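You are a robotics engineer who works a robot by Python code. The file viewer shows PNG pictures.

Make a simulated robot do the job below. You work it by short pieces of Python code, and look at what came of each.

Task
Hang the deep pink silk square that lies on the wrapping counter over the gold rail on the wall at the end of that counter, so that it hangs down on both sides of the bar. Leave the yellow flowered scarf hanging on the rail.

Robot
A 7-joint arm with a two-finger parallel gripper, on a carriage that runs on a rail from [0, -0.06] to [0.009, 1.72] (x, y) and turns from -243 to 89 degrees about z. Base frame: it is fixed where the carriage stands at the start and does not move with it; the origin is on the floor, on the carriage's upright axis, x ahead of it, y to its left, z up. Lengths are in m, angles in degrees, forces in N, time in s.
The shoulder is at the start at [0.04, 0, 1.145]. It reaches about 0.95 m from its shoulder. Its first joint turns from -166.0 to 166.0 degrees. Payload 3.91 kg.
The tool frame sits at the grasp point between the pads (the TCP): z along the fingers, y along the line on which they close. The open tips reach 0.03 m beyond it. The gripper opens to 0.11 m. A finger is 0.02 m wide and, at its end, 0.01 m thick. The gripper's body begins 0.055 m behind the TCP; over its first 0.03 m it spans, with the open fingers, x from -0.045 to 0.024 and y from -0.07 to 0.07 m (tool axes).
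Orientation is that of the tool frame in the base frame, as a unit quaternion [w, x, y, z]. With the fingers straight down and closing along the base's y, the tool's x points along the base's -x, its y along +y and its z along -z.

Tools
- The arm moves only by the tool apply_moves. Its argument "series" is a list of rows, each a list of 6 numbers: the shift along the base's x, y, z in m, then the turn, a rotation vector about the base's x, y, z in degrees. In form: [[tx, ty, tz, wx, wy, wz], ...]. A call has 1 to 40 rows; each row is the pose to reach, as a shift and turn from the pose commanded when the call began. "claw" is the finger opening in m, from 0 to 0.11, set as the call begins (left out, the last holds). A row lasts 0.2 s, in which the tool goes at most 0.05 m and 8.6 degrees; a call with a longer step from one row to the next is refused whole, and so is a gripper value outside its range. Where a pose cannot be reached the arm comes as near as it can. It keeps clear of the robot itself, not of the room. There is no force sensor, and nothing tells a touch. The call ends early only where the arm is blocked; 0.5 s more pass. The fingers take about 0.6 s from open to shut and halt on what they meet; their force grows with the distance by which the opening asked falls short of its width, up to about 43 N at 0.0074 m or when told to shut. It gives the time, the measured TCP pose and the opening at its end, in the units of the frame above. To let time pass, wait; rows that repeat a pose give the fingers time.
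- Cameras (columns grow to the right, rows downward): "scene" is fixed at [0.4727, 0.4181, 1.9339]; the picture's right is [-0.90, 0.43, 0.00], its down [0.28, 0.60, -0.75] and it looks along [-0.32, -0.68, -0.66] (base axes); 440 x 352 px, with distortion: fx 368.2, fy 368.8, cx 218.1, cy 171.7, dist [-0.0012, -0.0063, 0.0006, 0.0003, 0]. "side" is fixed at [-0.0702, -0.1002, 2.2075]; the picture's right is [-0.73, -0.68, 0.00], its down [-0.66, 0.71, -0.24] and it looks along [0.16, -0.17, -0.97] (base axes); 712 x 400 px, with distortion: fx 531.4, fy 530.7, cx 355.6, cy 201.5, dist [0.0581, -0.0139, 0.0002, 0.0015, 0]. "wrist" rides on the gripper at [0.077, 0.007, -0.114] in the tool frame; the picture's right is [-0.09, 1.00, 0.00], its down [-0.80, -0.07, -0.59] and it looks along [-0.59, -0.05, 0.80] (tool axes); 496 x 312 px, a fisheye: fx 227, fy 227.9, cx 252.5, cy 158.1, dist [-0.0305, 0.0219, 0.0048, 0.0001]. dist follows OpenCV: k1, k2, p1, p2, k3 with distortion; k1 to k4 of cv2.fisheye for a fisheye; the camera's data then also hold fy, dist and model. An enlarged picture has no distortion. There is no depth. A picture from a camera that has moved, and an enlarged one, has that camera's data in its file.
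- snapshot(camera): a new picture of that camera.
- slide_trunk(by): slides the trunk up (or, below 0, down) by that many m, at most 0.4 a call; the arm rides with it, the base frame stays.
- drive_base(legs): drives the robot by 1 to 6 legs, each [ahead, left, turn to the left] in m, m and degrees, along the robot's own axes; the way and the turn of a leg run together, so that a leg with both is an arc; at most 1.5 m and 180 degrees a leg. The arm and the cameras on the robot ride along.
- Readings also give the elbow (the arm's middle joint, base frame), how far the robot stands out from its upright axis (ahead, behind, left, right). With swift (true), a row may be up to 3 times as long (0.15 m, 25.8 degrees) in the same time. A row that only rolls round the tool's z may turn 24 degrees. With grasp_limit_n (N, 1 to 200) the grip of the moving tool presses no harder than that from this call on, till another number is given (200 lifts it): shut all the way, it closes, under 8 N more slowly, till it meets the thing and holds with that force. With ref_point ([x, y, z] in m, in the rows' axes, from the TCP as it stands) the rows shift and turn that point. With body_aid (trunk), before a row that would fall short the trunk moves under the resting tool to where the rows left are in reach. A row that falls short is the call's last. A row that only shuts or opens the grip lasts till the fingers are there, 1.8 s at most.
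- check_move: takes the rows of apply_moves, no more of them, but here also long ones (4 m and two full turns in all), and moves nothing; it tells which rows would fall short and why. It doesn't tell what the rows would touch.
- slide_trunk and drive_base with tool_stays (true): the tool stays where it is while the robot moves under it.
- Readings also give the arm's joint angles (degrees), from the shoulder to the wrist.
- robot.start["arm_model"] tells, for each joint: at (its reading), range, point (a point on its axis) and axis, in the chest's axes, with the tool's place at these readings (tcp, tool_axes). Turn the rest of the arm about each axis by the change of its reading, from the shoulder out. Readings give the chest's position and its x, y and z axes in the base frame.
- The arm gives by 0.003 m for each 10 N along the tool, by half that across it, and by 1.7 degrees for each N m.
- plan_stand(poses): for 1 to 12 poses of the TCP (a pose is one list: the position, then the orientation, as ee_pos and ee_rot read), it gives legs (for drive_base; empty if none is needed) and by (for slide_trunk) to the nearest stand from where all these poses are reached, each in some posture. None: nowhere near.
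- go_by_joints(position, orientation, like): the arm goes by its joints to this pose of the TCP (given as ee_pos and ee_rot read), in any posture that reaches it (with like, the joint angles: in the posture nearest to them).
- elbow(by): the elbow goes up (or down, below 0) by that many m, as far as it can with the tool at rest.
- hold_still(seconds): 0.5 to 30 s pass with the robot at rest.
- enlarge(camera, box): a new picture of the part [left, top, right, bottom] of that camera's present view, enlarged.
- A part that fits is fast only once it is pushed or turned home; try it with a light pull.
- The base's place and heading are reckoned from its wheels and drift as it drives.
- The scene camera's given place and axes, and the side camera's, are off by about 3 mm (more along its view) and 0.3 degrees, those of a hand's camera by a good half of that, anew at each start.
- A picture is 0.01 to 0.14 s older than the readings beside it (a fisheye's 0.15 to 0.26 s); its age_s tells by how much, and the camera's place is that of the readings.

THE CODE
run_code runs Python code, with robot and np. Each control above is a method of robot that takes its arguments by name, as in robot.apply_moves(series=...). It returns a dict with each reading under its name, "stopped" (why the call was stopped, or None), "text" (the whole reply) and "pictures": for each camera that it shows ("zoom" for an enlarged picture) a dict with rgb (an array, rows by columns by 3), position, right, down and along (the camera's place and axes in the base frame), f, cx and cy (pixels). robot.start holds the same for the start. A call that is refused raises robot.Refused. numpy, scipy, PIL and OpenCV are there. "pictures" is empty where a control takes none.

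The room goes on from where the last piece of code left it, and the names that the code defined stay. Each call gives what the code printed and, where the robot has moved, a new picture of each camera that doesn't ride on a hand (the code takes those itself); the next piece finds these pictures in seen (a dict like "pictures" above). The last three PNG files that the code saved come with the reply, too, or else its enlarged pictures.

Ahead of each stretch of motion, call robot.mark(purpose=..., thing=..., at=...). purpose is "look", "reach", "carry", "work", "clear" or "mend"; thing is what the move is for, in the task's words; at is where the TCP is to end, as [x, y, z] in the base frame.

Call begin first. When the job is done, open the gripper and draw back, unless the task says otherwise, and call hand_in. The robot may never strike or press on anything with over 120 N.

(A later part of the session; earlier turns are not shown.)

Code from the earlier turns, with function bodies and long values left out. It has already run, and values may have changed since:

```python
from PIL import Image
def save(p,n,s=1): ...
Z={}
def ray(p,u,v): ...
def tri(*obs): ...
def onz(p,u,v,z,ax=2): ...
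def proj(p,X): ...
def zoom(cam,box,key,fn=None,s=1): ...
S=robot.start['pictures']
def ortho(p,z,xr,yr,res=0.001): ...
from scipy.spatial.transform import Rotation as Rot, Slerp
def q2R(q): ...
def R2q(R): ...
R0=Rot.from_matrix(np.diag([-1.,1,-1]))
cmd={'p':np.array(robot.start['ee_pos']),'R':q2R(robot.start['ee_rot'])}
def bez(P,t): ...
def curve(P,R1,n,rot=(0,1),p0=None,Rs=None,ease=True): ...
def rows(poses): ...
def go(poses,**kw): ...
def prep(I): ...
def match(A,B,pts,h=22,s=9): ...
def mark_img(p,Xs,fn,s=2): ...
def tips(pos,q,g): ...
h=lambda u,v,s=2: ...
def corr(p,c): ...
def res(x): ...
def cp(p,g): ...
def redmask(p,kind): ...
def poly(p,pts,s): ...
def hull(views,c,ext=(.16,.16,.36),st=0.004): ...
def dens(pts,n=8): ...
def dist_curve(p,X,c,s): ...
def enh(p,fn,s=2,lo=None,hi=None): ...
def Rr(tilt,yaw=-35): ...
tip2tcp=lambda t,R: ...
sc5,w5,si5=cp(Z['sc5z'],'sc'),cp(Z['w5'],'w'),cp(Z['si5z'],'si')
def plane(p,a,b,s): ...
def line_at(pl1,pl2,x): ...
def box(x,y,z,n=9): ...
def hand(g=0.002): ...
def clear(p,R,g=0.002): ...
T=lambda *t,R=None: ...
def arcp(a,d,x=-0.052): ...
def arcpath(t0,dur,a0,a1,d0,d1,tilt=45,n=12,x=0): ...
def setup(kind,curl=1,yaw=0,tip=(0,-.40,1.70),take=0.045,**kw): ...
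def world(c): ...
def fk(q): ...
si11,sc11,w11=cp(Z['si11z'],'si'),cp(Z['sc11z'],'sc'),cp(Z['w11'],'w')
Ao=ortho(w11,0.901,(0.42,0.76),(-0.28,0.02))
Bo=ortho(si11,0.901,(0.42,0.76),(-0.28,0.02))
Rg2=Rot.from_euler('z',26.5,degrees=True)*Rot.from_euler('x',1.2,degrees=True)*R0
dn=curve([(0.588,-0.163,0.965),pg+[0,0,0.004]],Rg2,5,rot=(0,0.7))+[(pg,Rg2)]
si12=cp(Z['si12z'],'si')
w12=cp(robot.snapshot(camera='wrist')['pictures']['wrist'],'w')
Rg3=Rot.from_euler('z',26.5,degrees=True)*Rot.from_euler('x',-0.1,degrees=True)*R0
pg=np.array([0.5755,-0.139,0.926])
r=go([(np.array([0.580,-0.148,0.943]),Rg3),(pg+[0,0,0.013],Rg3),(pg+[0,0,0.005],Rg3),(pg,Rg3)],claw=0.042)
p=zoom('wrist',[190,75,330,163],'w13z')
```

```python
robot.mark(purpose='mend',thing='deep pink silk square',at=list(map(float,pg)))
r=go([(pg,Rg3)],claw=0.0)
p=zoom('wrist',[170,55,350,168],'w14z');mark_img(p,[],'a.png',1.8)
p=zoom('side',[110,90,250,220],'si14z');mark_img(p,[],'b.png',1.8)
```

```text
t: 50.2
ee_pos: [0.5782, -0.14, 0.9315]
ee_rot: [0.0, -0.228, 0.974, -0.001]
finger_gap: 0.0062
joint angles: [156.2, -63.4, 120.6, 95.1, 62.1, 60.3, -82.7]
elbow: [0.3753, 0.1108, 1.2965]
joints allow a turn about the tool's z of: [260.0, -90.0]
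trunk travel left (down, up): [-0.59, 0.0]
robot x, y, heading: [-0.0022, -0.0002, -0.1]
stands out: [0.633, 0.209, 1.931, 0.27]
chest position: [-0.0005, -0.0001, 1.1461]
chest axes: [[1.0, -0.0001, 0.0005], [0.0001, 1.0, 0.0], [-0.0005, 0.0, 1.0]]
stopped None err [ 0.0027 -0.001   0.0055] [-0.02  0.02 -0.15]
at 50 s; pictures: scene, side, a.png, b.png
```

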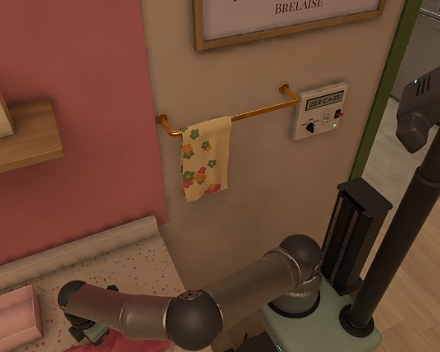

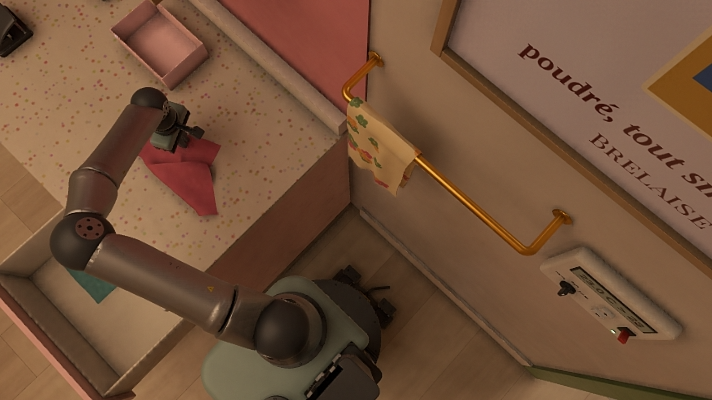

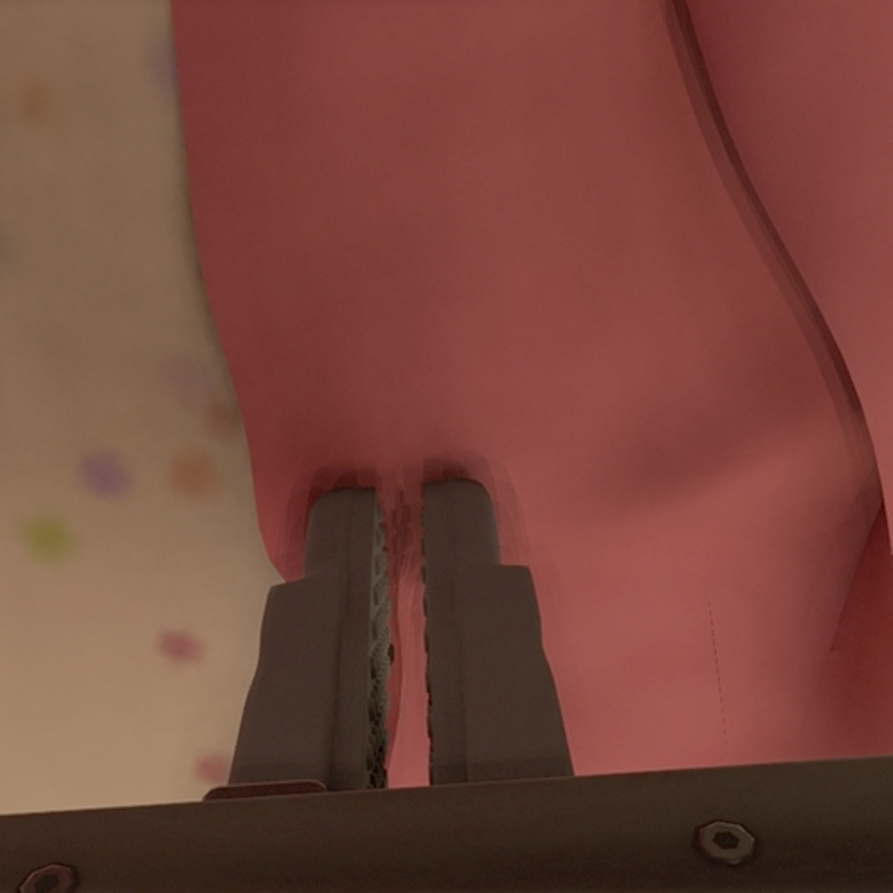

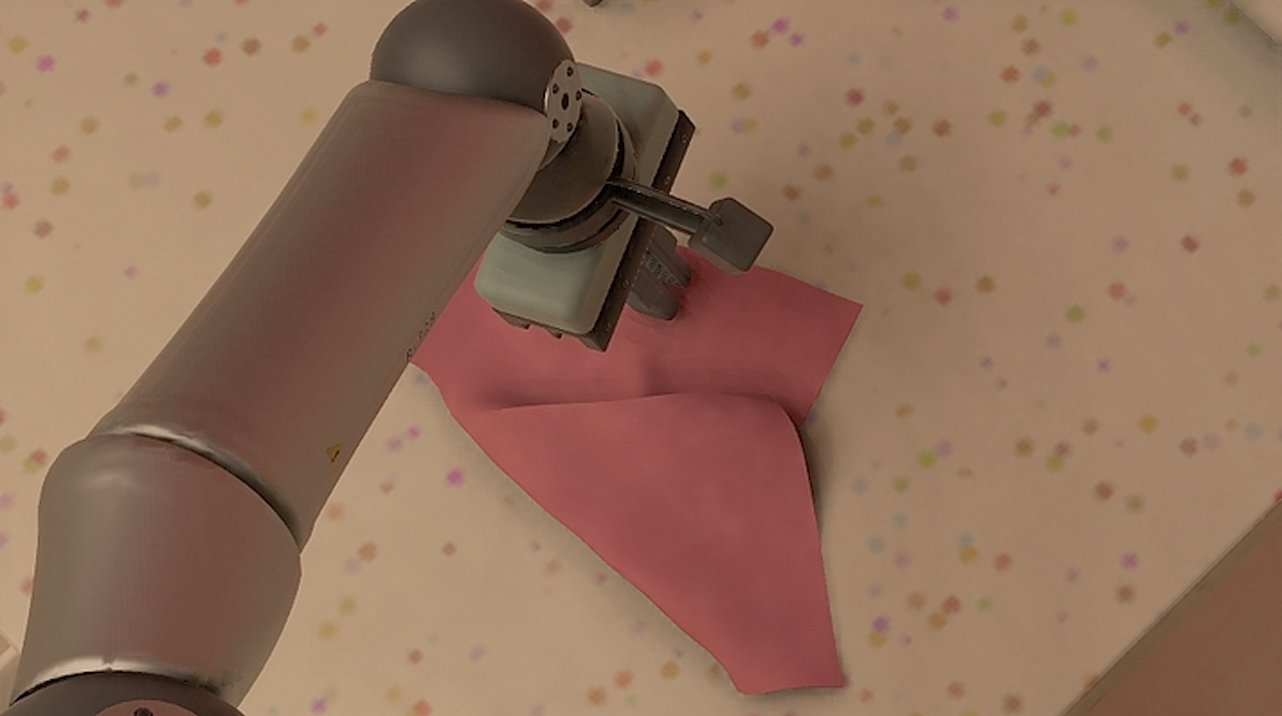

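```python
p=zoom('wrist',[225,95,285,140],'w15a');enh(p,'a.png',1.8)
robot.mark(purpose='carry',thing='deep pink silk square',at=[0.574,-0.136,0.965])
up=[(pg+[0,0,z],Rg3) for z in (0.002,0.004,0.006,0.010,0.018,0.028,0.038)]
r=go(up)
p=zoom('wrist',[170,55,350,168],'w15z');mark_img(p,[],'b.png',1.8)
p=zoom('side',[110,90,250,220],'si15z');mark_img(p,[],'c.png',1.8)
```

```text
t: 52.2
ee_pos: [0.5767, -0.1387, 0.9646]
ee_rot: [0.0, -0.228, 0.974, -0.002]
finger_gap: 0.0017
joint angles: [154.9, -60.6, 118.0, 95.3, 59.5, 62.8, -81.6]
elbow: [0.3619, 0.1138, 1.316]
joints allow a turn about the tool's z of: [260.0, -100.0]
trunk travel left (down, up): [-0.59, 0.0]
robot x, y, heading: [-0.0022, -0.0002, -0.1]
stands out: [0.631, 0.209, 1.931, 0.27]
chest position: [0.0, -0.0001, 1.1461]
chest axes: [[1.0, 0.0, 0.0], [0.0, 1.0, 0.0], [0.0, 0.0, 1.0]]
stopped None err [0.0012 0.0003 0.0006] [-0.13 -0.01 -0.15]
at 52 s; pictures: scene, side, a.png, b.png, c.png
```

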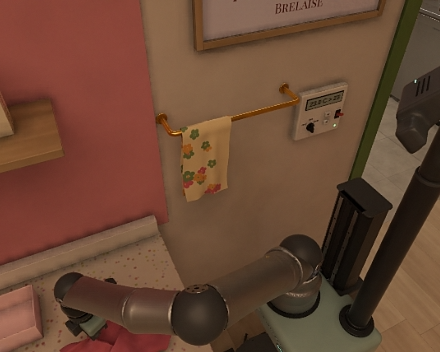

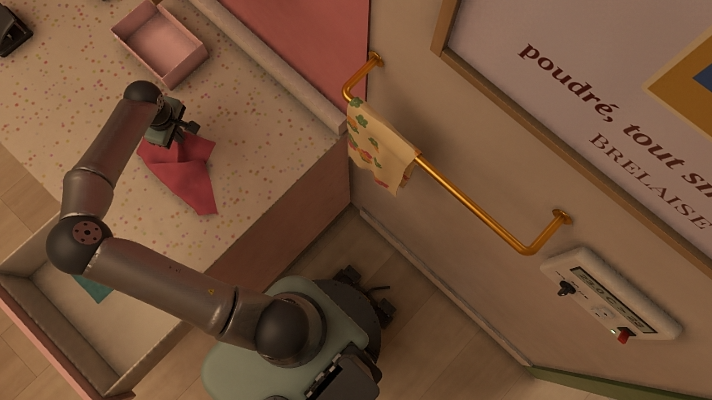

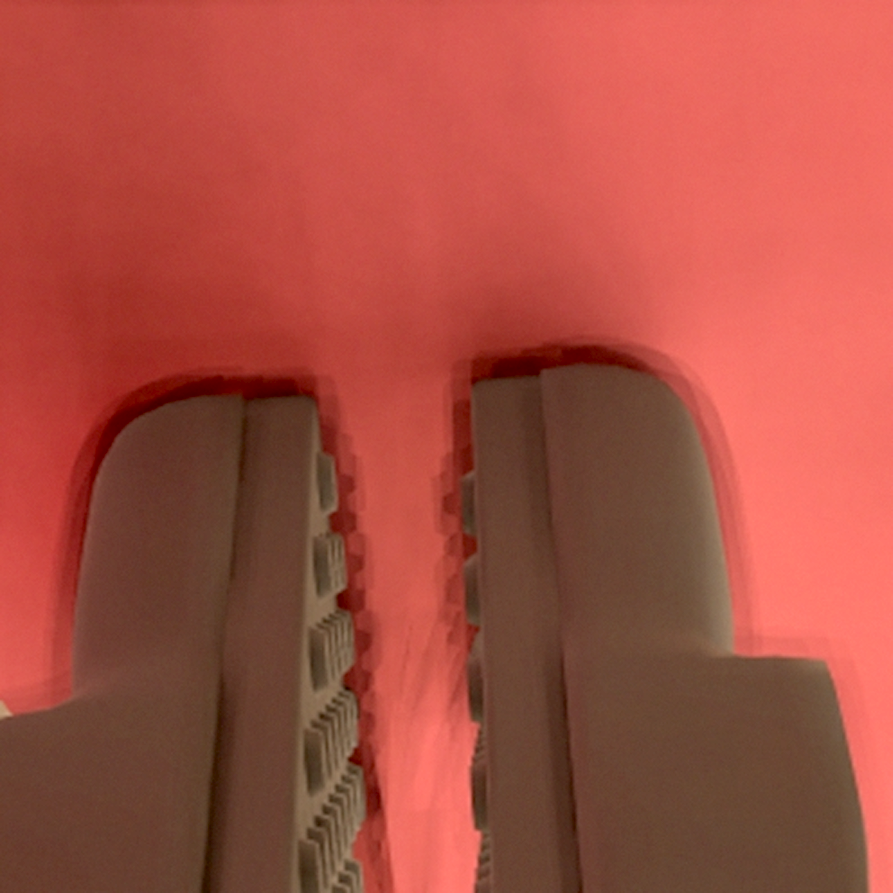

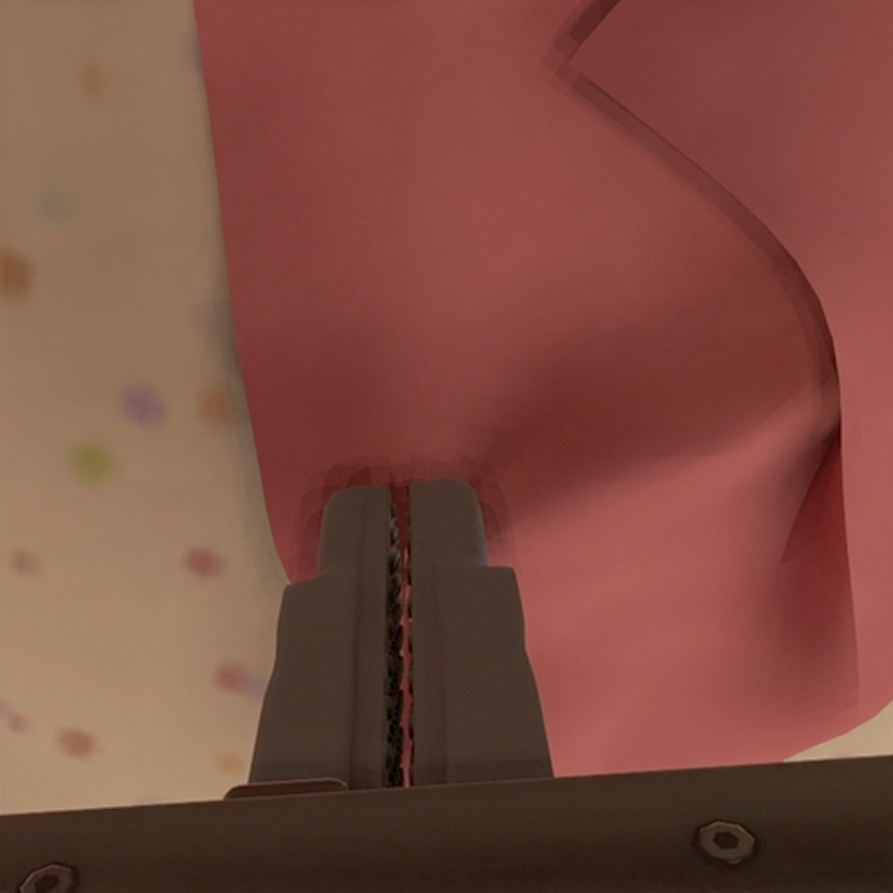

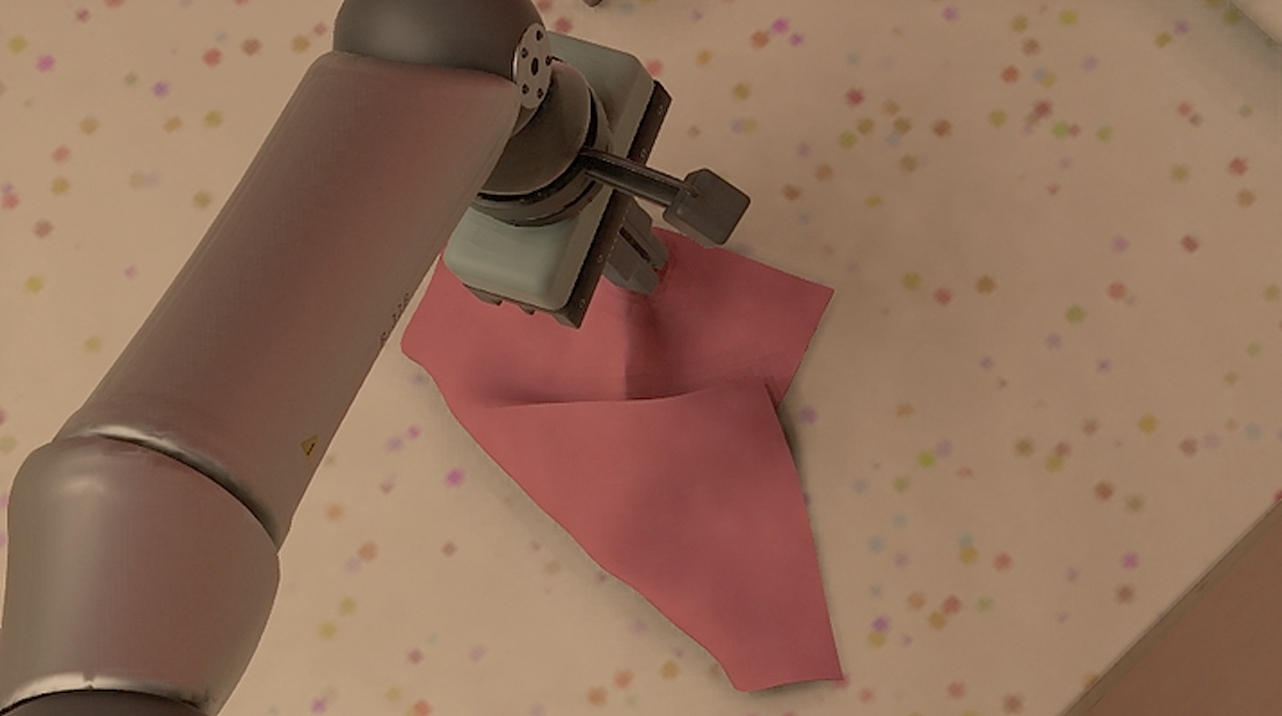

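```python
print('shelf front',onz(cp(Z['sc4z'],'sc'),0,0,1.468),onz(cp(S['scene'],'sc'),60,149,1.468))
R45=Rr(45,0)
lift=curve([(0.555,-0.12,1.08),(0.51,-0.15,1.19),(0.43,-0.21,1.28)],R45,17,rot=(0.2,1.0))
R60=Rr(60,0)
later=[(tip2tcp(t,R),R) for t,R in [((0.3,-0.25,1.5),R45),((0.1,-0.30,1.64),R60),((-0.06,-0.41,1.64),R60),((-0.06,-0.425,1.42),R60),((-0.06,-0.35,1.42),R60),((-0.06,-0.285,1.34),R45),((-0.06,-0.30,1.275),R45)]]
print(robot.check_move(series=rows(lift))['text']);print(robot.check_move(series=rows(lift+later))['text'])
robot.mark(purpose='carry',thing='deep pink silk square',at=[0.43,-0.21,1.28])
r=go(lift)
p=robot.snapshot(camera='wrist')['pictures']['wrist'];Z['w16']=p;mark_img(p,[],'a.png',2)
p=zoom('scene',[40,150,220,294],'sc16z');mark_img(p,[],'b.png',2)
p=zoom('side',[150,50,350,200],'si16z');mark_img(p,[],'c.png',1.5)
```

```text
shelf front [ 0.5467 -0.24    1.468 ] [ 0.5056 -0.2596  1.468 ]
every row is in reach
every row is in reach
t: 56.1
ee_pos: [0.4307, -0.2102, 1.2808]
ee_rot: [-0.002, 0.001, 0.925, -0.379]
finger_gap: 0.0017
joint angles: [125.2, -58.8, 66.9, 110.0, 31.4, 58.2, -59.6]
elbow: [0.2506, 0.2384, 1.3549]
joints allow a turn about the tool's z of: [250.0, -170.0]
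trunk travel left (down, up): [-0.59, 0.0]
robot x, y, heading: [-0.0022, -0.0002, -0.1]
stands out: [0.486, 0.209, 1.931, 0.27]
chest position: [0.0, -0.0, 1.1459]
chest axes: [[1.0, 0.0, 0.0], [0.0, 1.0, -0.0001], [0.0, 0.0001, 1.0]]
stopped None err [ 0.0007 -0.0002  0.0008] [ 0.44  0.17 -0.19]
at 57 s; pictures: scene, side, a.png, b.png, c.png
```

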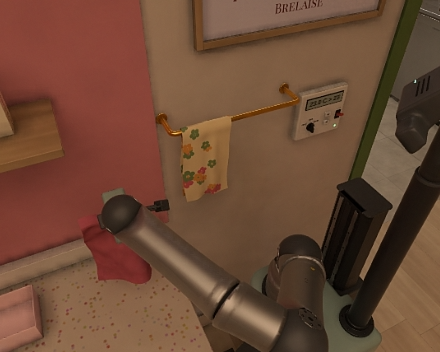

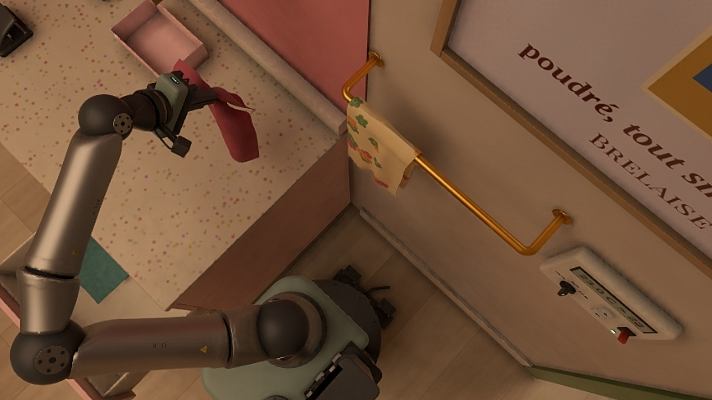

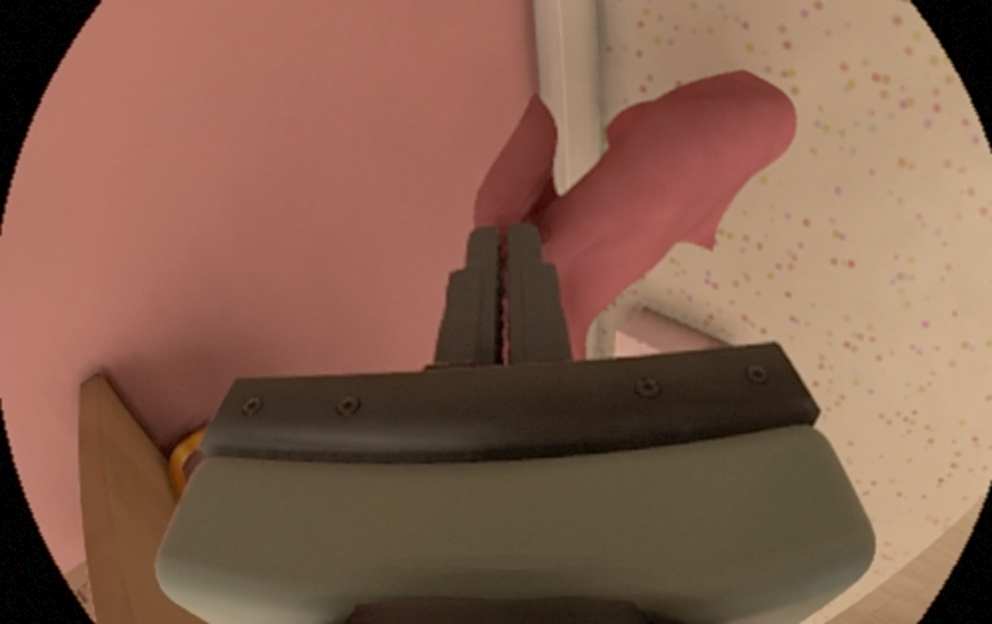

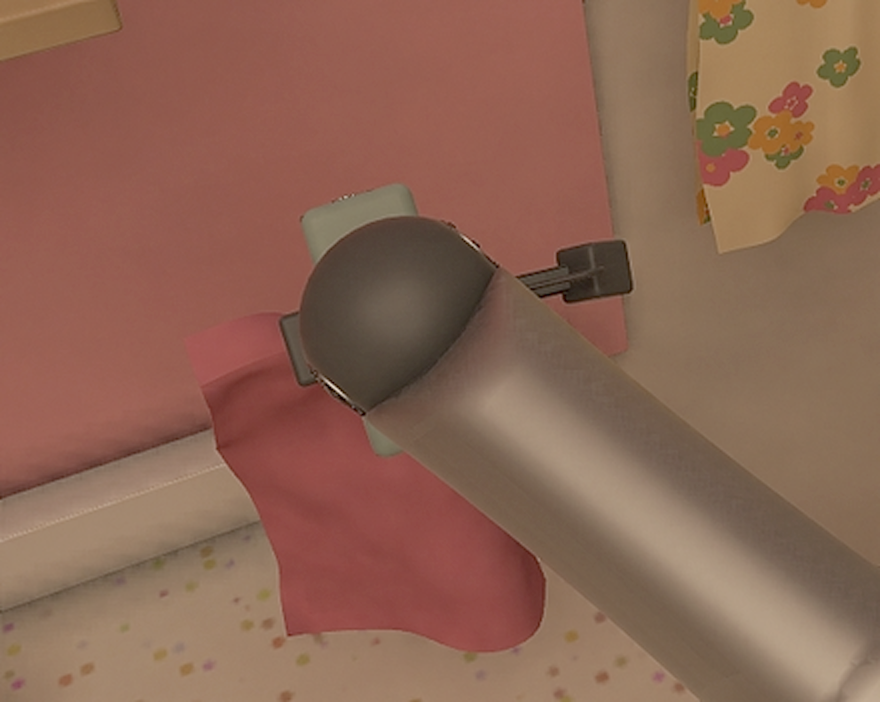

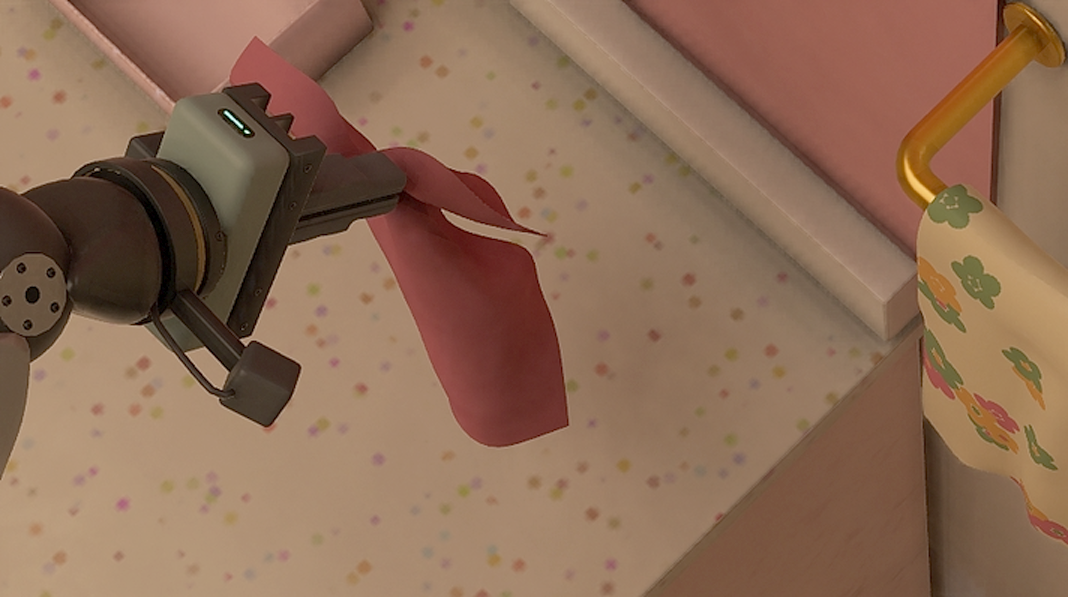

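```python
p=zoom('scene',[65,195,175,290],'sc16zz');enh(p,'a.png',2.2)
p=zoom('wrist',[225,20,410,190],'w16z');enh(p,'b.png',2)
p=zoom('side',[160,50,290,170],'si16zz');enh(p,'c.png',1.8)
```

```text
at 57 s; pictures: a.png, b.png, c.png
```

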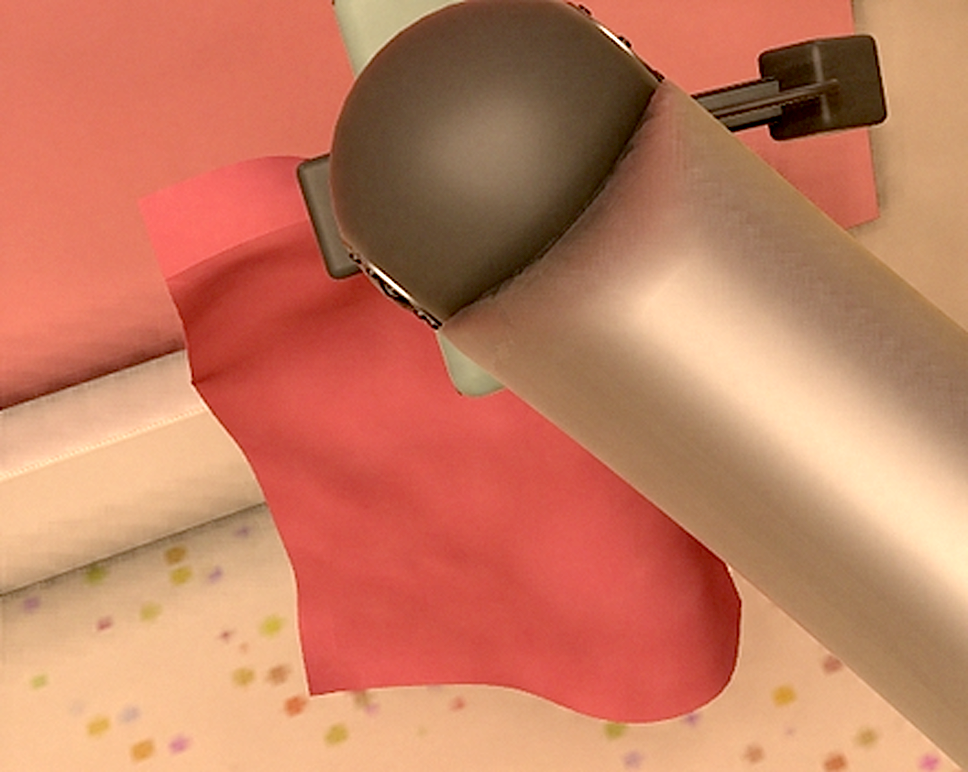

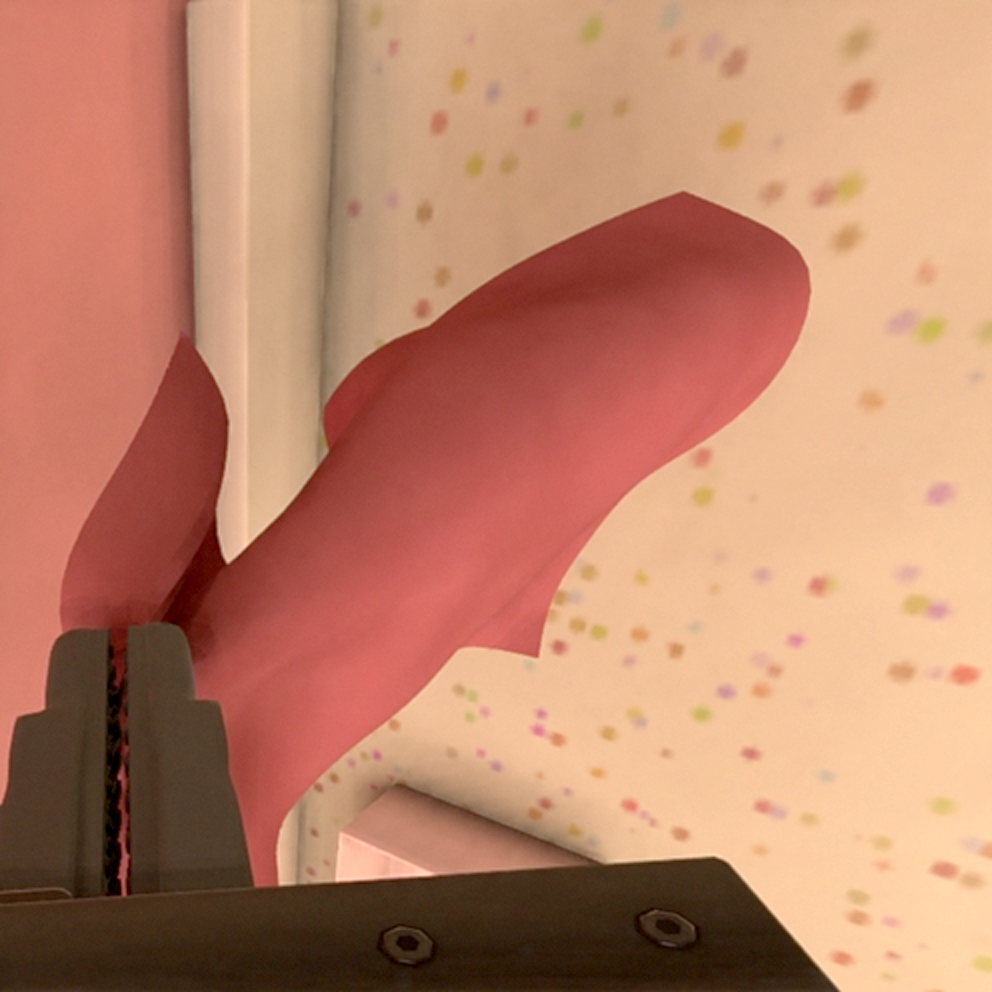

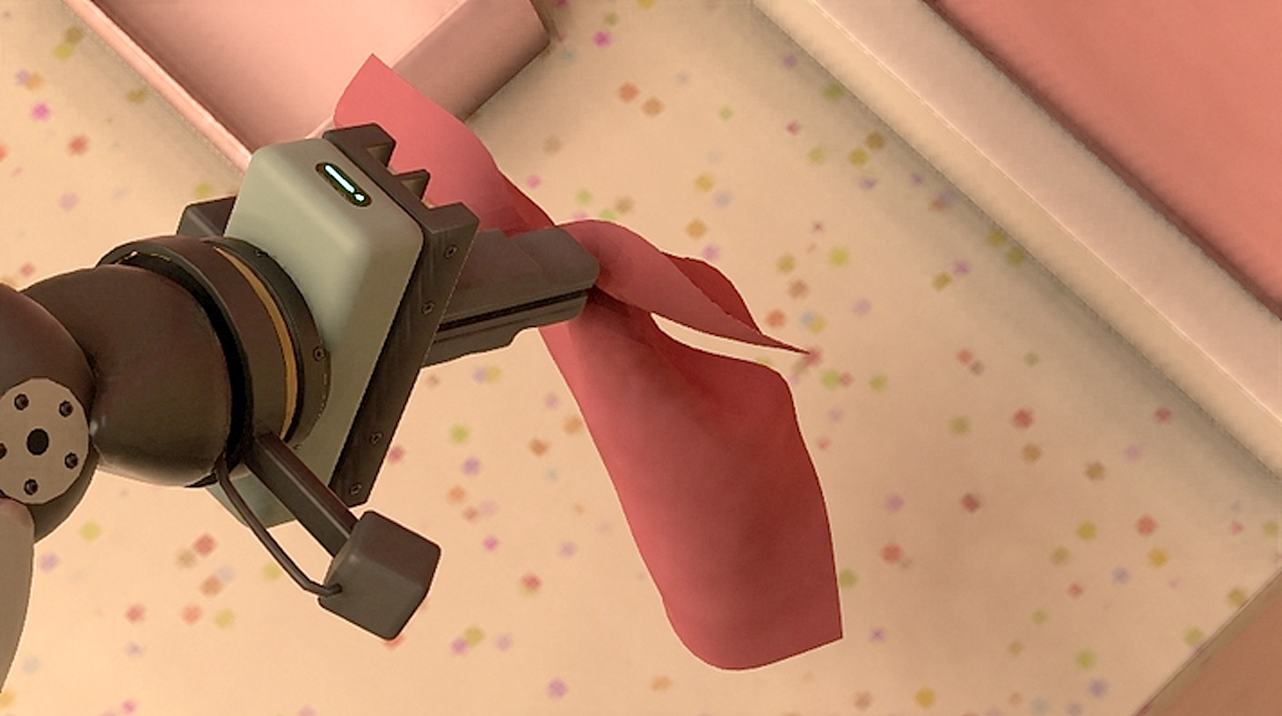

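```python
a,b,c_=cp(Z['sc16zz'],'sc'),cp(Z['w16z'],'w'),cp(Z['si16zz'],'si')
tip=np.array(r['ee_pos'])+q2R(r['ee_rot']).apply([0,0,.03]);print(tip)
def rel(n,*o):
    X,e=tri(*o);print(n,(X-tip).round(3),e)
rel('A',(a,*h(139,201,2.2)),(c_,*h(373,54,1.8)))
rel('B',(a,*h(310,695,2.2)),(b,*h(539,657)))
rel('C',(b,*h(183,336)),(c_,*h(809,352,1.8)))
rel('D',(b,*h(683,191)),(c_,*h(843,637,1.8)))
rel('kinkC',(b,*h(325,412)),(c_,*h(785,378,1.8)))
rel('botbulge',(b,*h(808,290)),(c_,*h(705,662,1.8)))
rel('botbulge',(b,*h(808,290)),(a,*h(660,722,2.2)))
rel('Aside',(b,*h(460,647)),(a,*h(297,575,2.2)))
rel('Aside2',(b,*h(280,840)),(a,*h(193,382,2.2)))
```

```text
[ 0.43056616 -0.23124973  1.25942499]
A [ 0.09  -0.006  0.021] [0.0006, 0.0006]
B [ 0.096 -0.007 -0.231] [0.0014, 0.0014]
C [-0.043 -0.047 -0.072] [0.001, 0.001]
D [-0.053 -0.005 -0.266] [0.0014, 0.0014]
kinkC [-0.015 -0.045 -0.13 ] [0.0028, 0.0028]
botbulge [-0.029  0.041 -0.245] [0.0017, 0.0017]
botbulge [-0.018  0.031 -0.274] [0.0066, 0.0066]
Aside [ 0.086 -0.028 -0.199] [0.0021, 0.0021]
Aside2 [ 0.095 -0.018 -0.073] [0.0004, 0.0004]
at 57 s; pictures: none, as the robot has not moved
```

```python
g1=plane(sc5,(222,203),(975,67),2.4);g2=plane(si5,(842,0),(1281,347),1.8)
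print('poster at frame',line_at(g1,g2,-0.05))
R65=Rr(65,0)
pe=tip2tcp((-0.067,-0.395,1.635),R65)
carry=curve([(0.35,-0.20,1.47),(0.17,-0.21,1.69),pe],R65,27,rot=(0.1,0.9))
print([tuple((p+R.apply([0,0,.03])).round(2).tolist()) for p,R in carry])
ck=robot.check_move(series=rows(carry))['text'];print(ck)
if ck.startswith('every'):
    robot.mark(purpose='carry',thing='deep pink silk square',at=list(map(float,pe)))
    r=go(carry)
    p=robot.snapshot(camera='wrist')['pictures']['wrist'];Z['w17']=p;mark_img(p,[],'a.png',2)
    p=zoom('scene',[190,0,330,125],'sc17z');mark_img(p,[],'b.png',2.4)
    p=zoom('side',[420,90,610,270],'si17z');mark_img(p,[],'c.png',1.8)
```

```text
poster at frame [-0.05   -0.461   1.5483]
[(0.43, -0.23, 1.27), (0.42, -0.23, 1.28), (0.41, -0.23, 1.3), (0.4, -0.23, 1.32), (0.39, -0.23, 1.35), (0.37, -0.23, 1.37), (0.36, -0.23, 1.4), (0.34, -0.23, 1.42), (0.32, -0.23, 1.45), (0.3, -0.24, 1.47), (0.28, -0.24, 1.49), (0.26, -0.25, 1.51), (0.24, -0.25, 1.53), (0.22, -0.26, 1.55), (0.19, -0.26, 1.57), (0.17, -0.27, 1.59), (0.14, -0.28, 1.6), (0.12, -0.29, 1.61), (0.09, -0.3, 1.62), (0.07, -0.32, 1.63), (0.04, -0.33, 1.64), (0.02, -0.34, 1.64), (-0.01, -0.36, 1.64), (-0.03, -0.37, 1.64), (-0.05, -0.38, 1.64), (-0.06, -0.39, 1.64), (-0.07, -0.4, 1.64)]
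every row is in reach
t: 63.0
ee_pos: [-0.0655, -0.368, 1.6478]
ee_rot: [0.0, 0.0, 0.845, -0.535]
finger_gap: 0.0018
joint angles: [102.4, -17.9, -9.8, 76.5, 20.9, 60.8, -113.1]
elbow: [0.0509, 0.0823, 1.5197]
joints allow a turn about the tool's z of: [300.0, -60.0]
trunk travel left (down, up): [-0.59, 0.0]
robot x, y, heading: [-0.0022, -0.0002, -0.1]
stands out: [0.209, 0.209, 1.931, 0.4]
chest position: [0.0001, 0.0001, 1.1458]
chest axes: [[1.0, 0.0, -0.0001], [0.0, 1.0, -0.0001], [0.0001, 0.0001, 1.0]]
stopped None err [ 0.0015 -0.0002  0.0001] [ 0.32 -0.    0.  ]
at 64 s; pictures: scene, side, a.png, b.png, c.png
```

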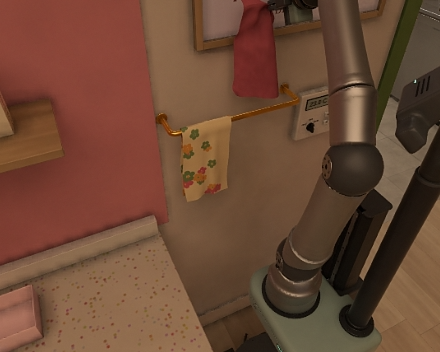

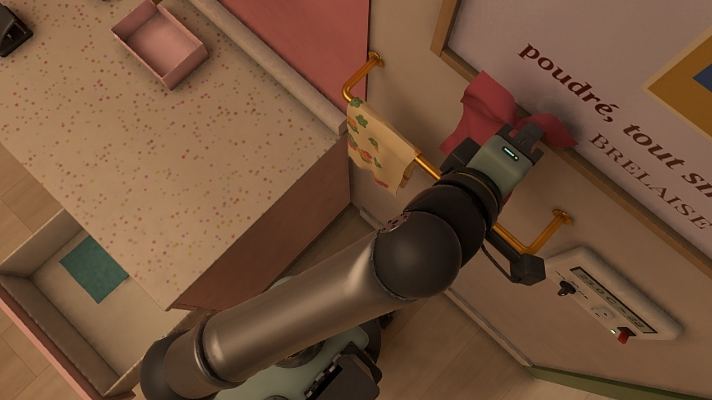

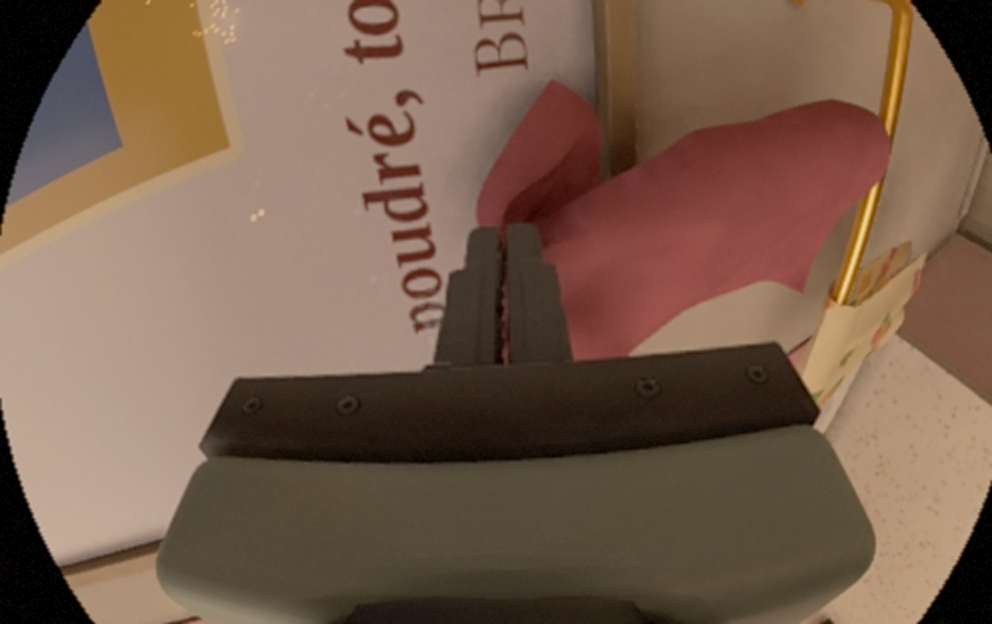

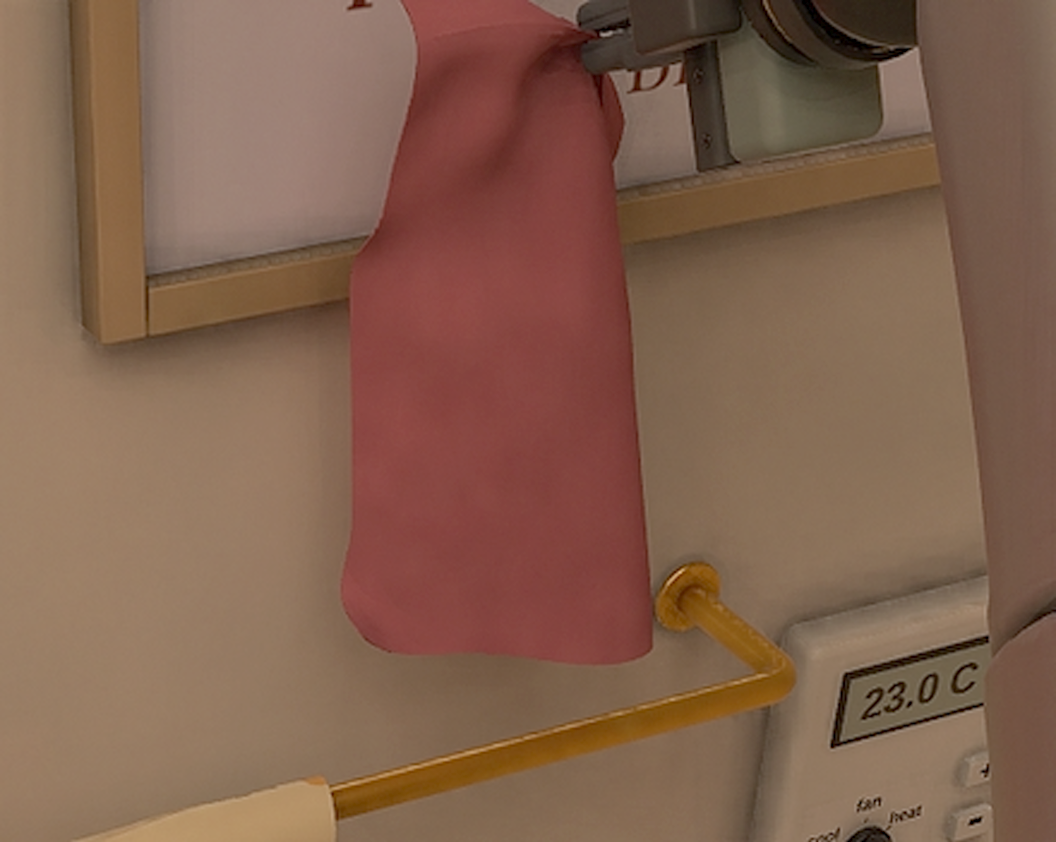

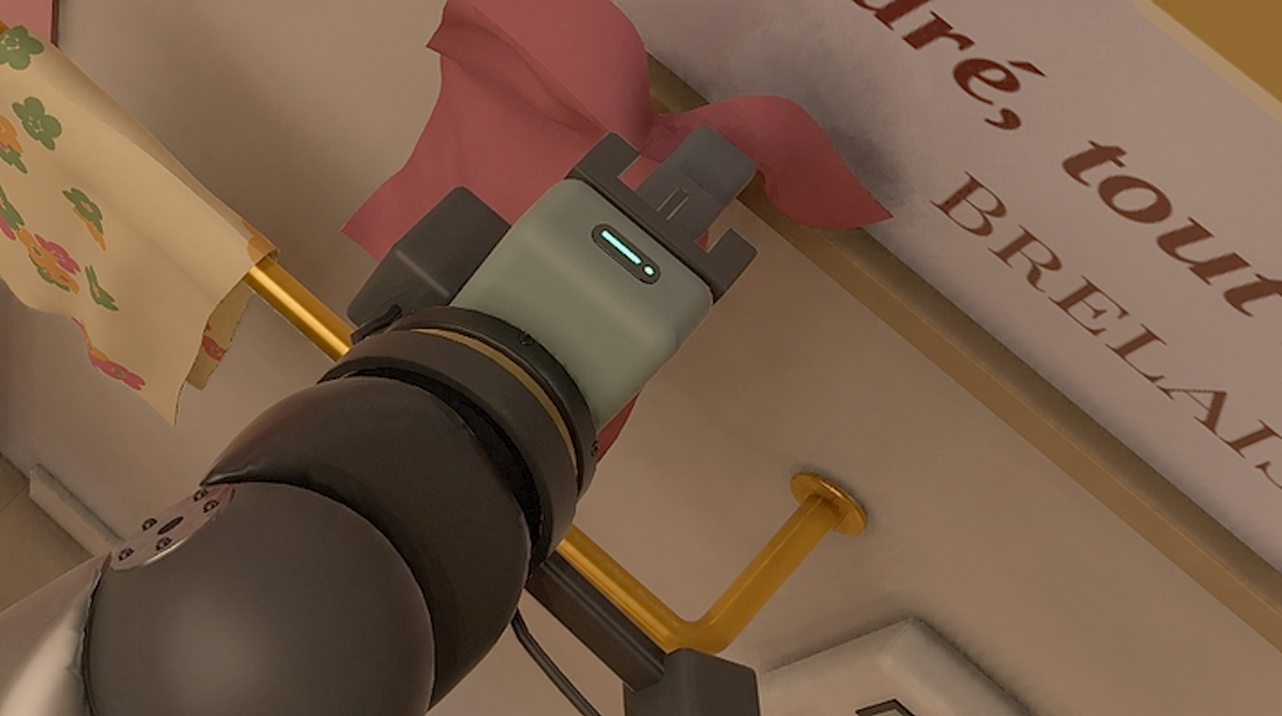

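```python
a,b,c_=cp(Z['sc17z'],'sc'),cp(Z['w17'],'w'),cp(Z['si17z'],'si')
p=zoom('wrist',[330,20,470,170],'w17z');enh(p,'a.png',2)
p=zoom('scene',[220,40,300,110],'sc17zz');enh(p,'b.png',2)
tip=np.array(r['ee_pos'])+q2R(r['ee_rot']).apply([0,0,.03]);print(tip)
rel('C',(b,*h(553,80)),(c_,*h(892,216,1.8)))
rel('B',(b,*h(802,292)),(c_,*h(341,232,1.8)))
rel('B',(b,*h(802,292)),(a,*h(342,595,2.4)))
cs_=dens([(342,595),(360,637),(390,653),(500,655),(570,663),(630,661),(652,648)],40)
for uv in [(802,292),(812,260),(830,230),(855,205),(880,180),(890,150),(880,120),(860,107),(835,99)]:
    zs=np.arange(1.33,1.48,0.001);d=[dist_curve(a,onz(b,*h(*uv),z),cs_,2.4)[0] for z in zs];i=np.argmin(d)
    X=onz(b,*h(*uv),zs[i]);print(uv,X,(X-tip).round(3),round(d[i],1))
```

```text
[-0.0655     -0.39511772  1.63496921]
C [-0.051 -0.057 -0.055] [0.0005, 0.0005]
B [ 0.092  0.004 -0.226] [0.0014, 0.0014]
B [ 0.095  0.001 -0.215] [0.0101, 0.0101]
(802, 292) [ 0.0276 -0.3903  1.408 ] [ 0.093  0.005 -0.227] 0.3
(812, 260) [ 0.0074 -0.3958  1.394 ] [ 0.073 -0.001 -0.241] 0.2
(830, 230) [-0.0197 -0.3888  1.391 ] [ 0.046  0.006 -0.244] 1.2
(855, 205) [-0.0445 -0.3752  1.389 ] [ 0.021  0.02  -0.246] 0.8
(880, 180) [-0.0679 -0.3615  1.389 ] [-0.002  0.034 -0.246] 0.6
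(890, 150) [-0.0887 -0.3599  1.387 ] [-0.023  0.035 -0.248] 0.3
(880, 120) [-0.104  -0.3735  1.379 ] [-0.038  0.022 -0.256] 0.5
(860, 107) [-0.1062 -0.3967  1.361 ] [-0.041 -0.002 -0.274] 0.5
(835, 99) [-0.1049 -0.4247  1.346 ] [-0.039 -0.03  -0.289] 0.7
at 64 s; pictures: a.png, b.png
```

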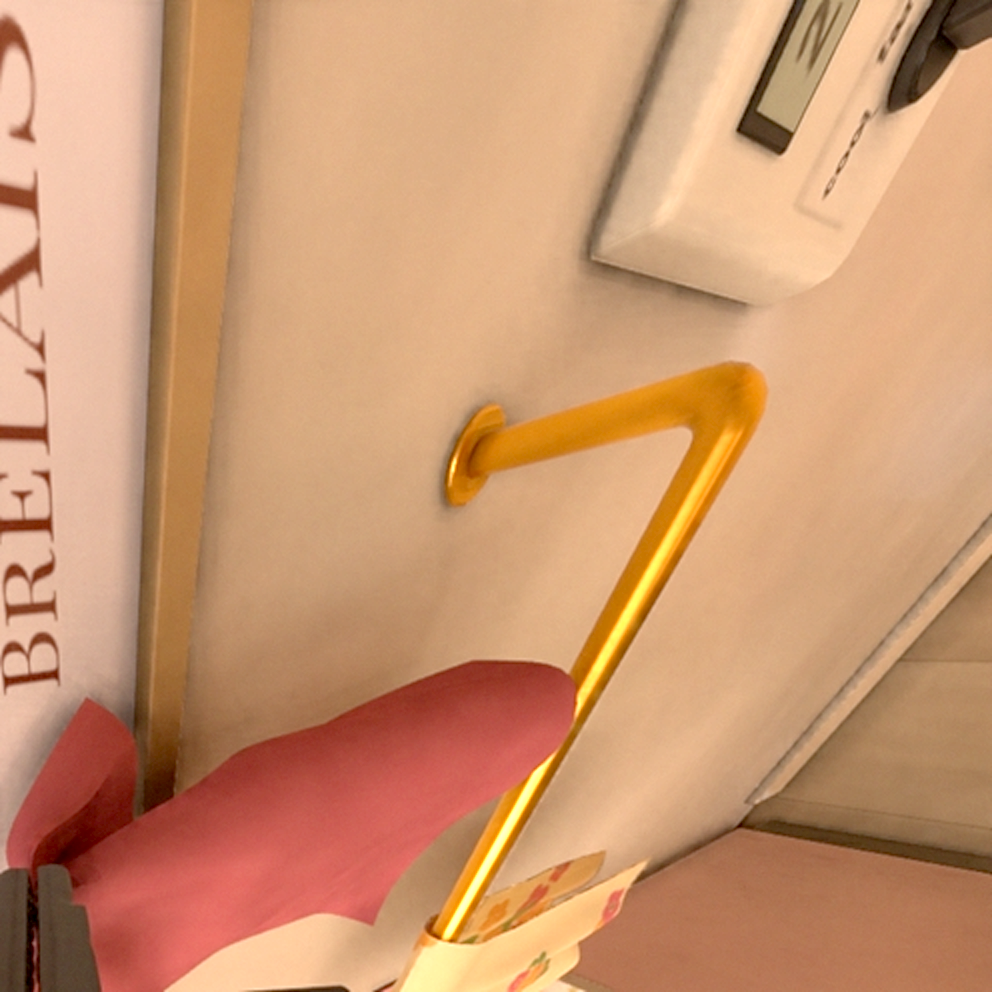

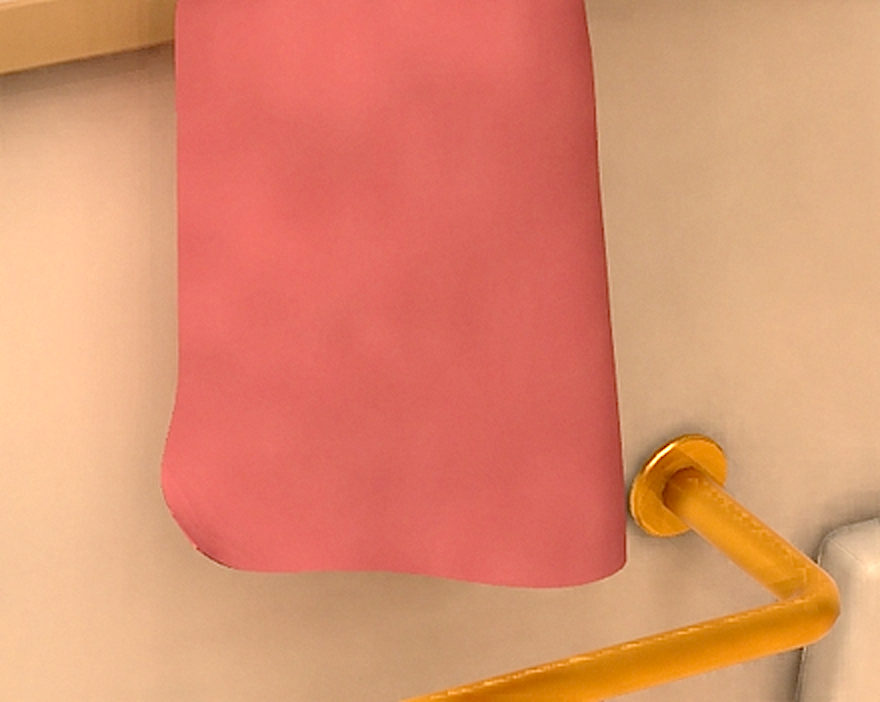

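```python
T65=lambda *t: tip2tcp(t,R65)
s1=curve([T65(-0.068,-0.432,1.635),T65(-0.069,-0.438,1.607)],R65,6)
print([clear(p,R) for p,R in s1][-1])
robot.mark(purpose='carry',thing='deep pink silk square',at=list(map(float,s1[-1][0])))
r=go(s1)
p=robot.snapshot(camera='wrist')['pictures']['wrist'];Z['w18']=p;mark_img(p,[],'a.png',2)
p=zoom('scene',[190,0,330,125],'sc18z');mark_img(p,[],'b.png',2.4)
p=zoom('side',[420,70,610,270],'si18z');mark_img(p,[],'c.png',1.8)
```

```text
{'wall': np.float64(0.028), 'poster': np.float64(0.018), 'frame': np.float64(0.041), 'bar': np.float64(0.239)}
t: 65.6
ee_pos: [-0.0684, -0.4116, 1.6206]
ee_rot: [0.0, 0.0, 0.845, -0.535]
finger_gap: 0.0018
joint angles: [103.4, -14.9, -7.9, 79.7, 22.3, 54.7, -114.6]
elbow: [0.0498, 0.0608, 1.5207]
joints allow a turn about the tool's z of: [300.0, -60.0]
trunk travel left (down, up): [-0.59, 0.0]
robot x, y, heading: [-0.0022, -0.0002, -0.1]
stands out: [0.209, 0.209, 1.931, 0.443]
chest position: [-0.0001, -0.0002, 1.146]
chest axes: [[1.0, 0.0, 0.0001], [0.0, 1.0, 0.0001], [-0.0001, -0.0001, 1.0]]
stopped None err [ 0.0006 -0.0008  0.0009] [ 0.32  0.   -0.  ]
at 66 s; pictures: scene, side, a.png, b.png, c.png
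```

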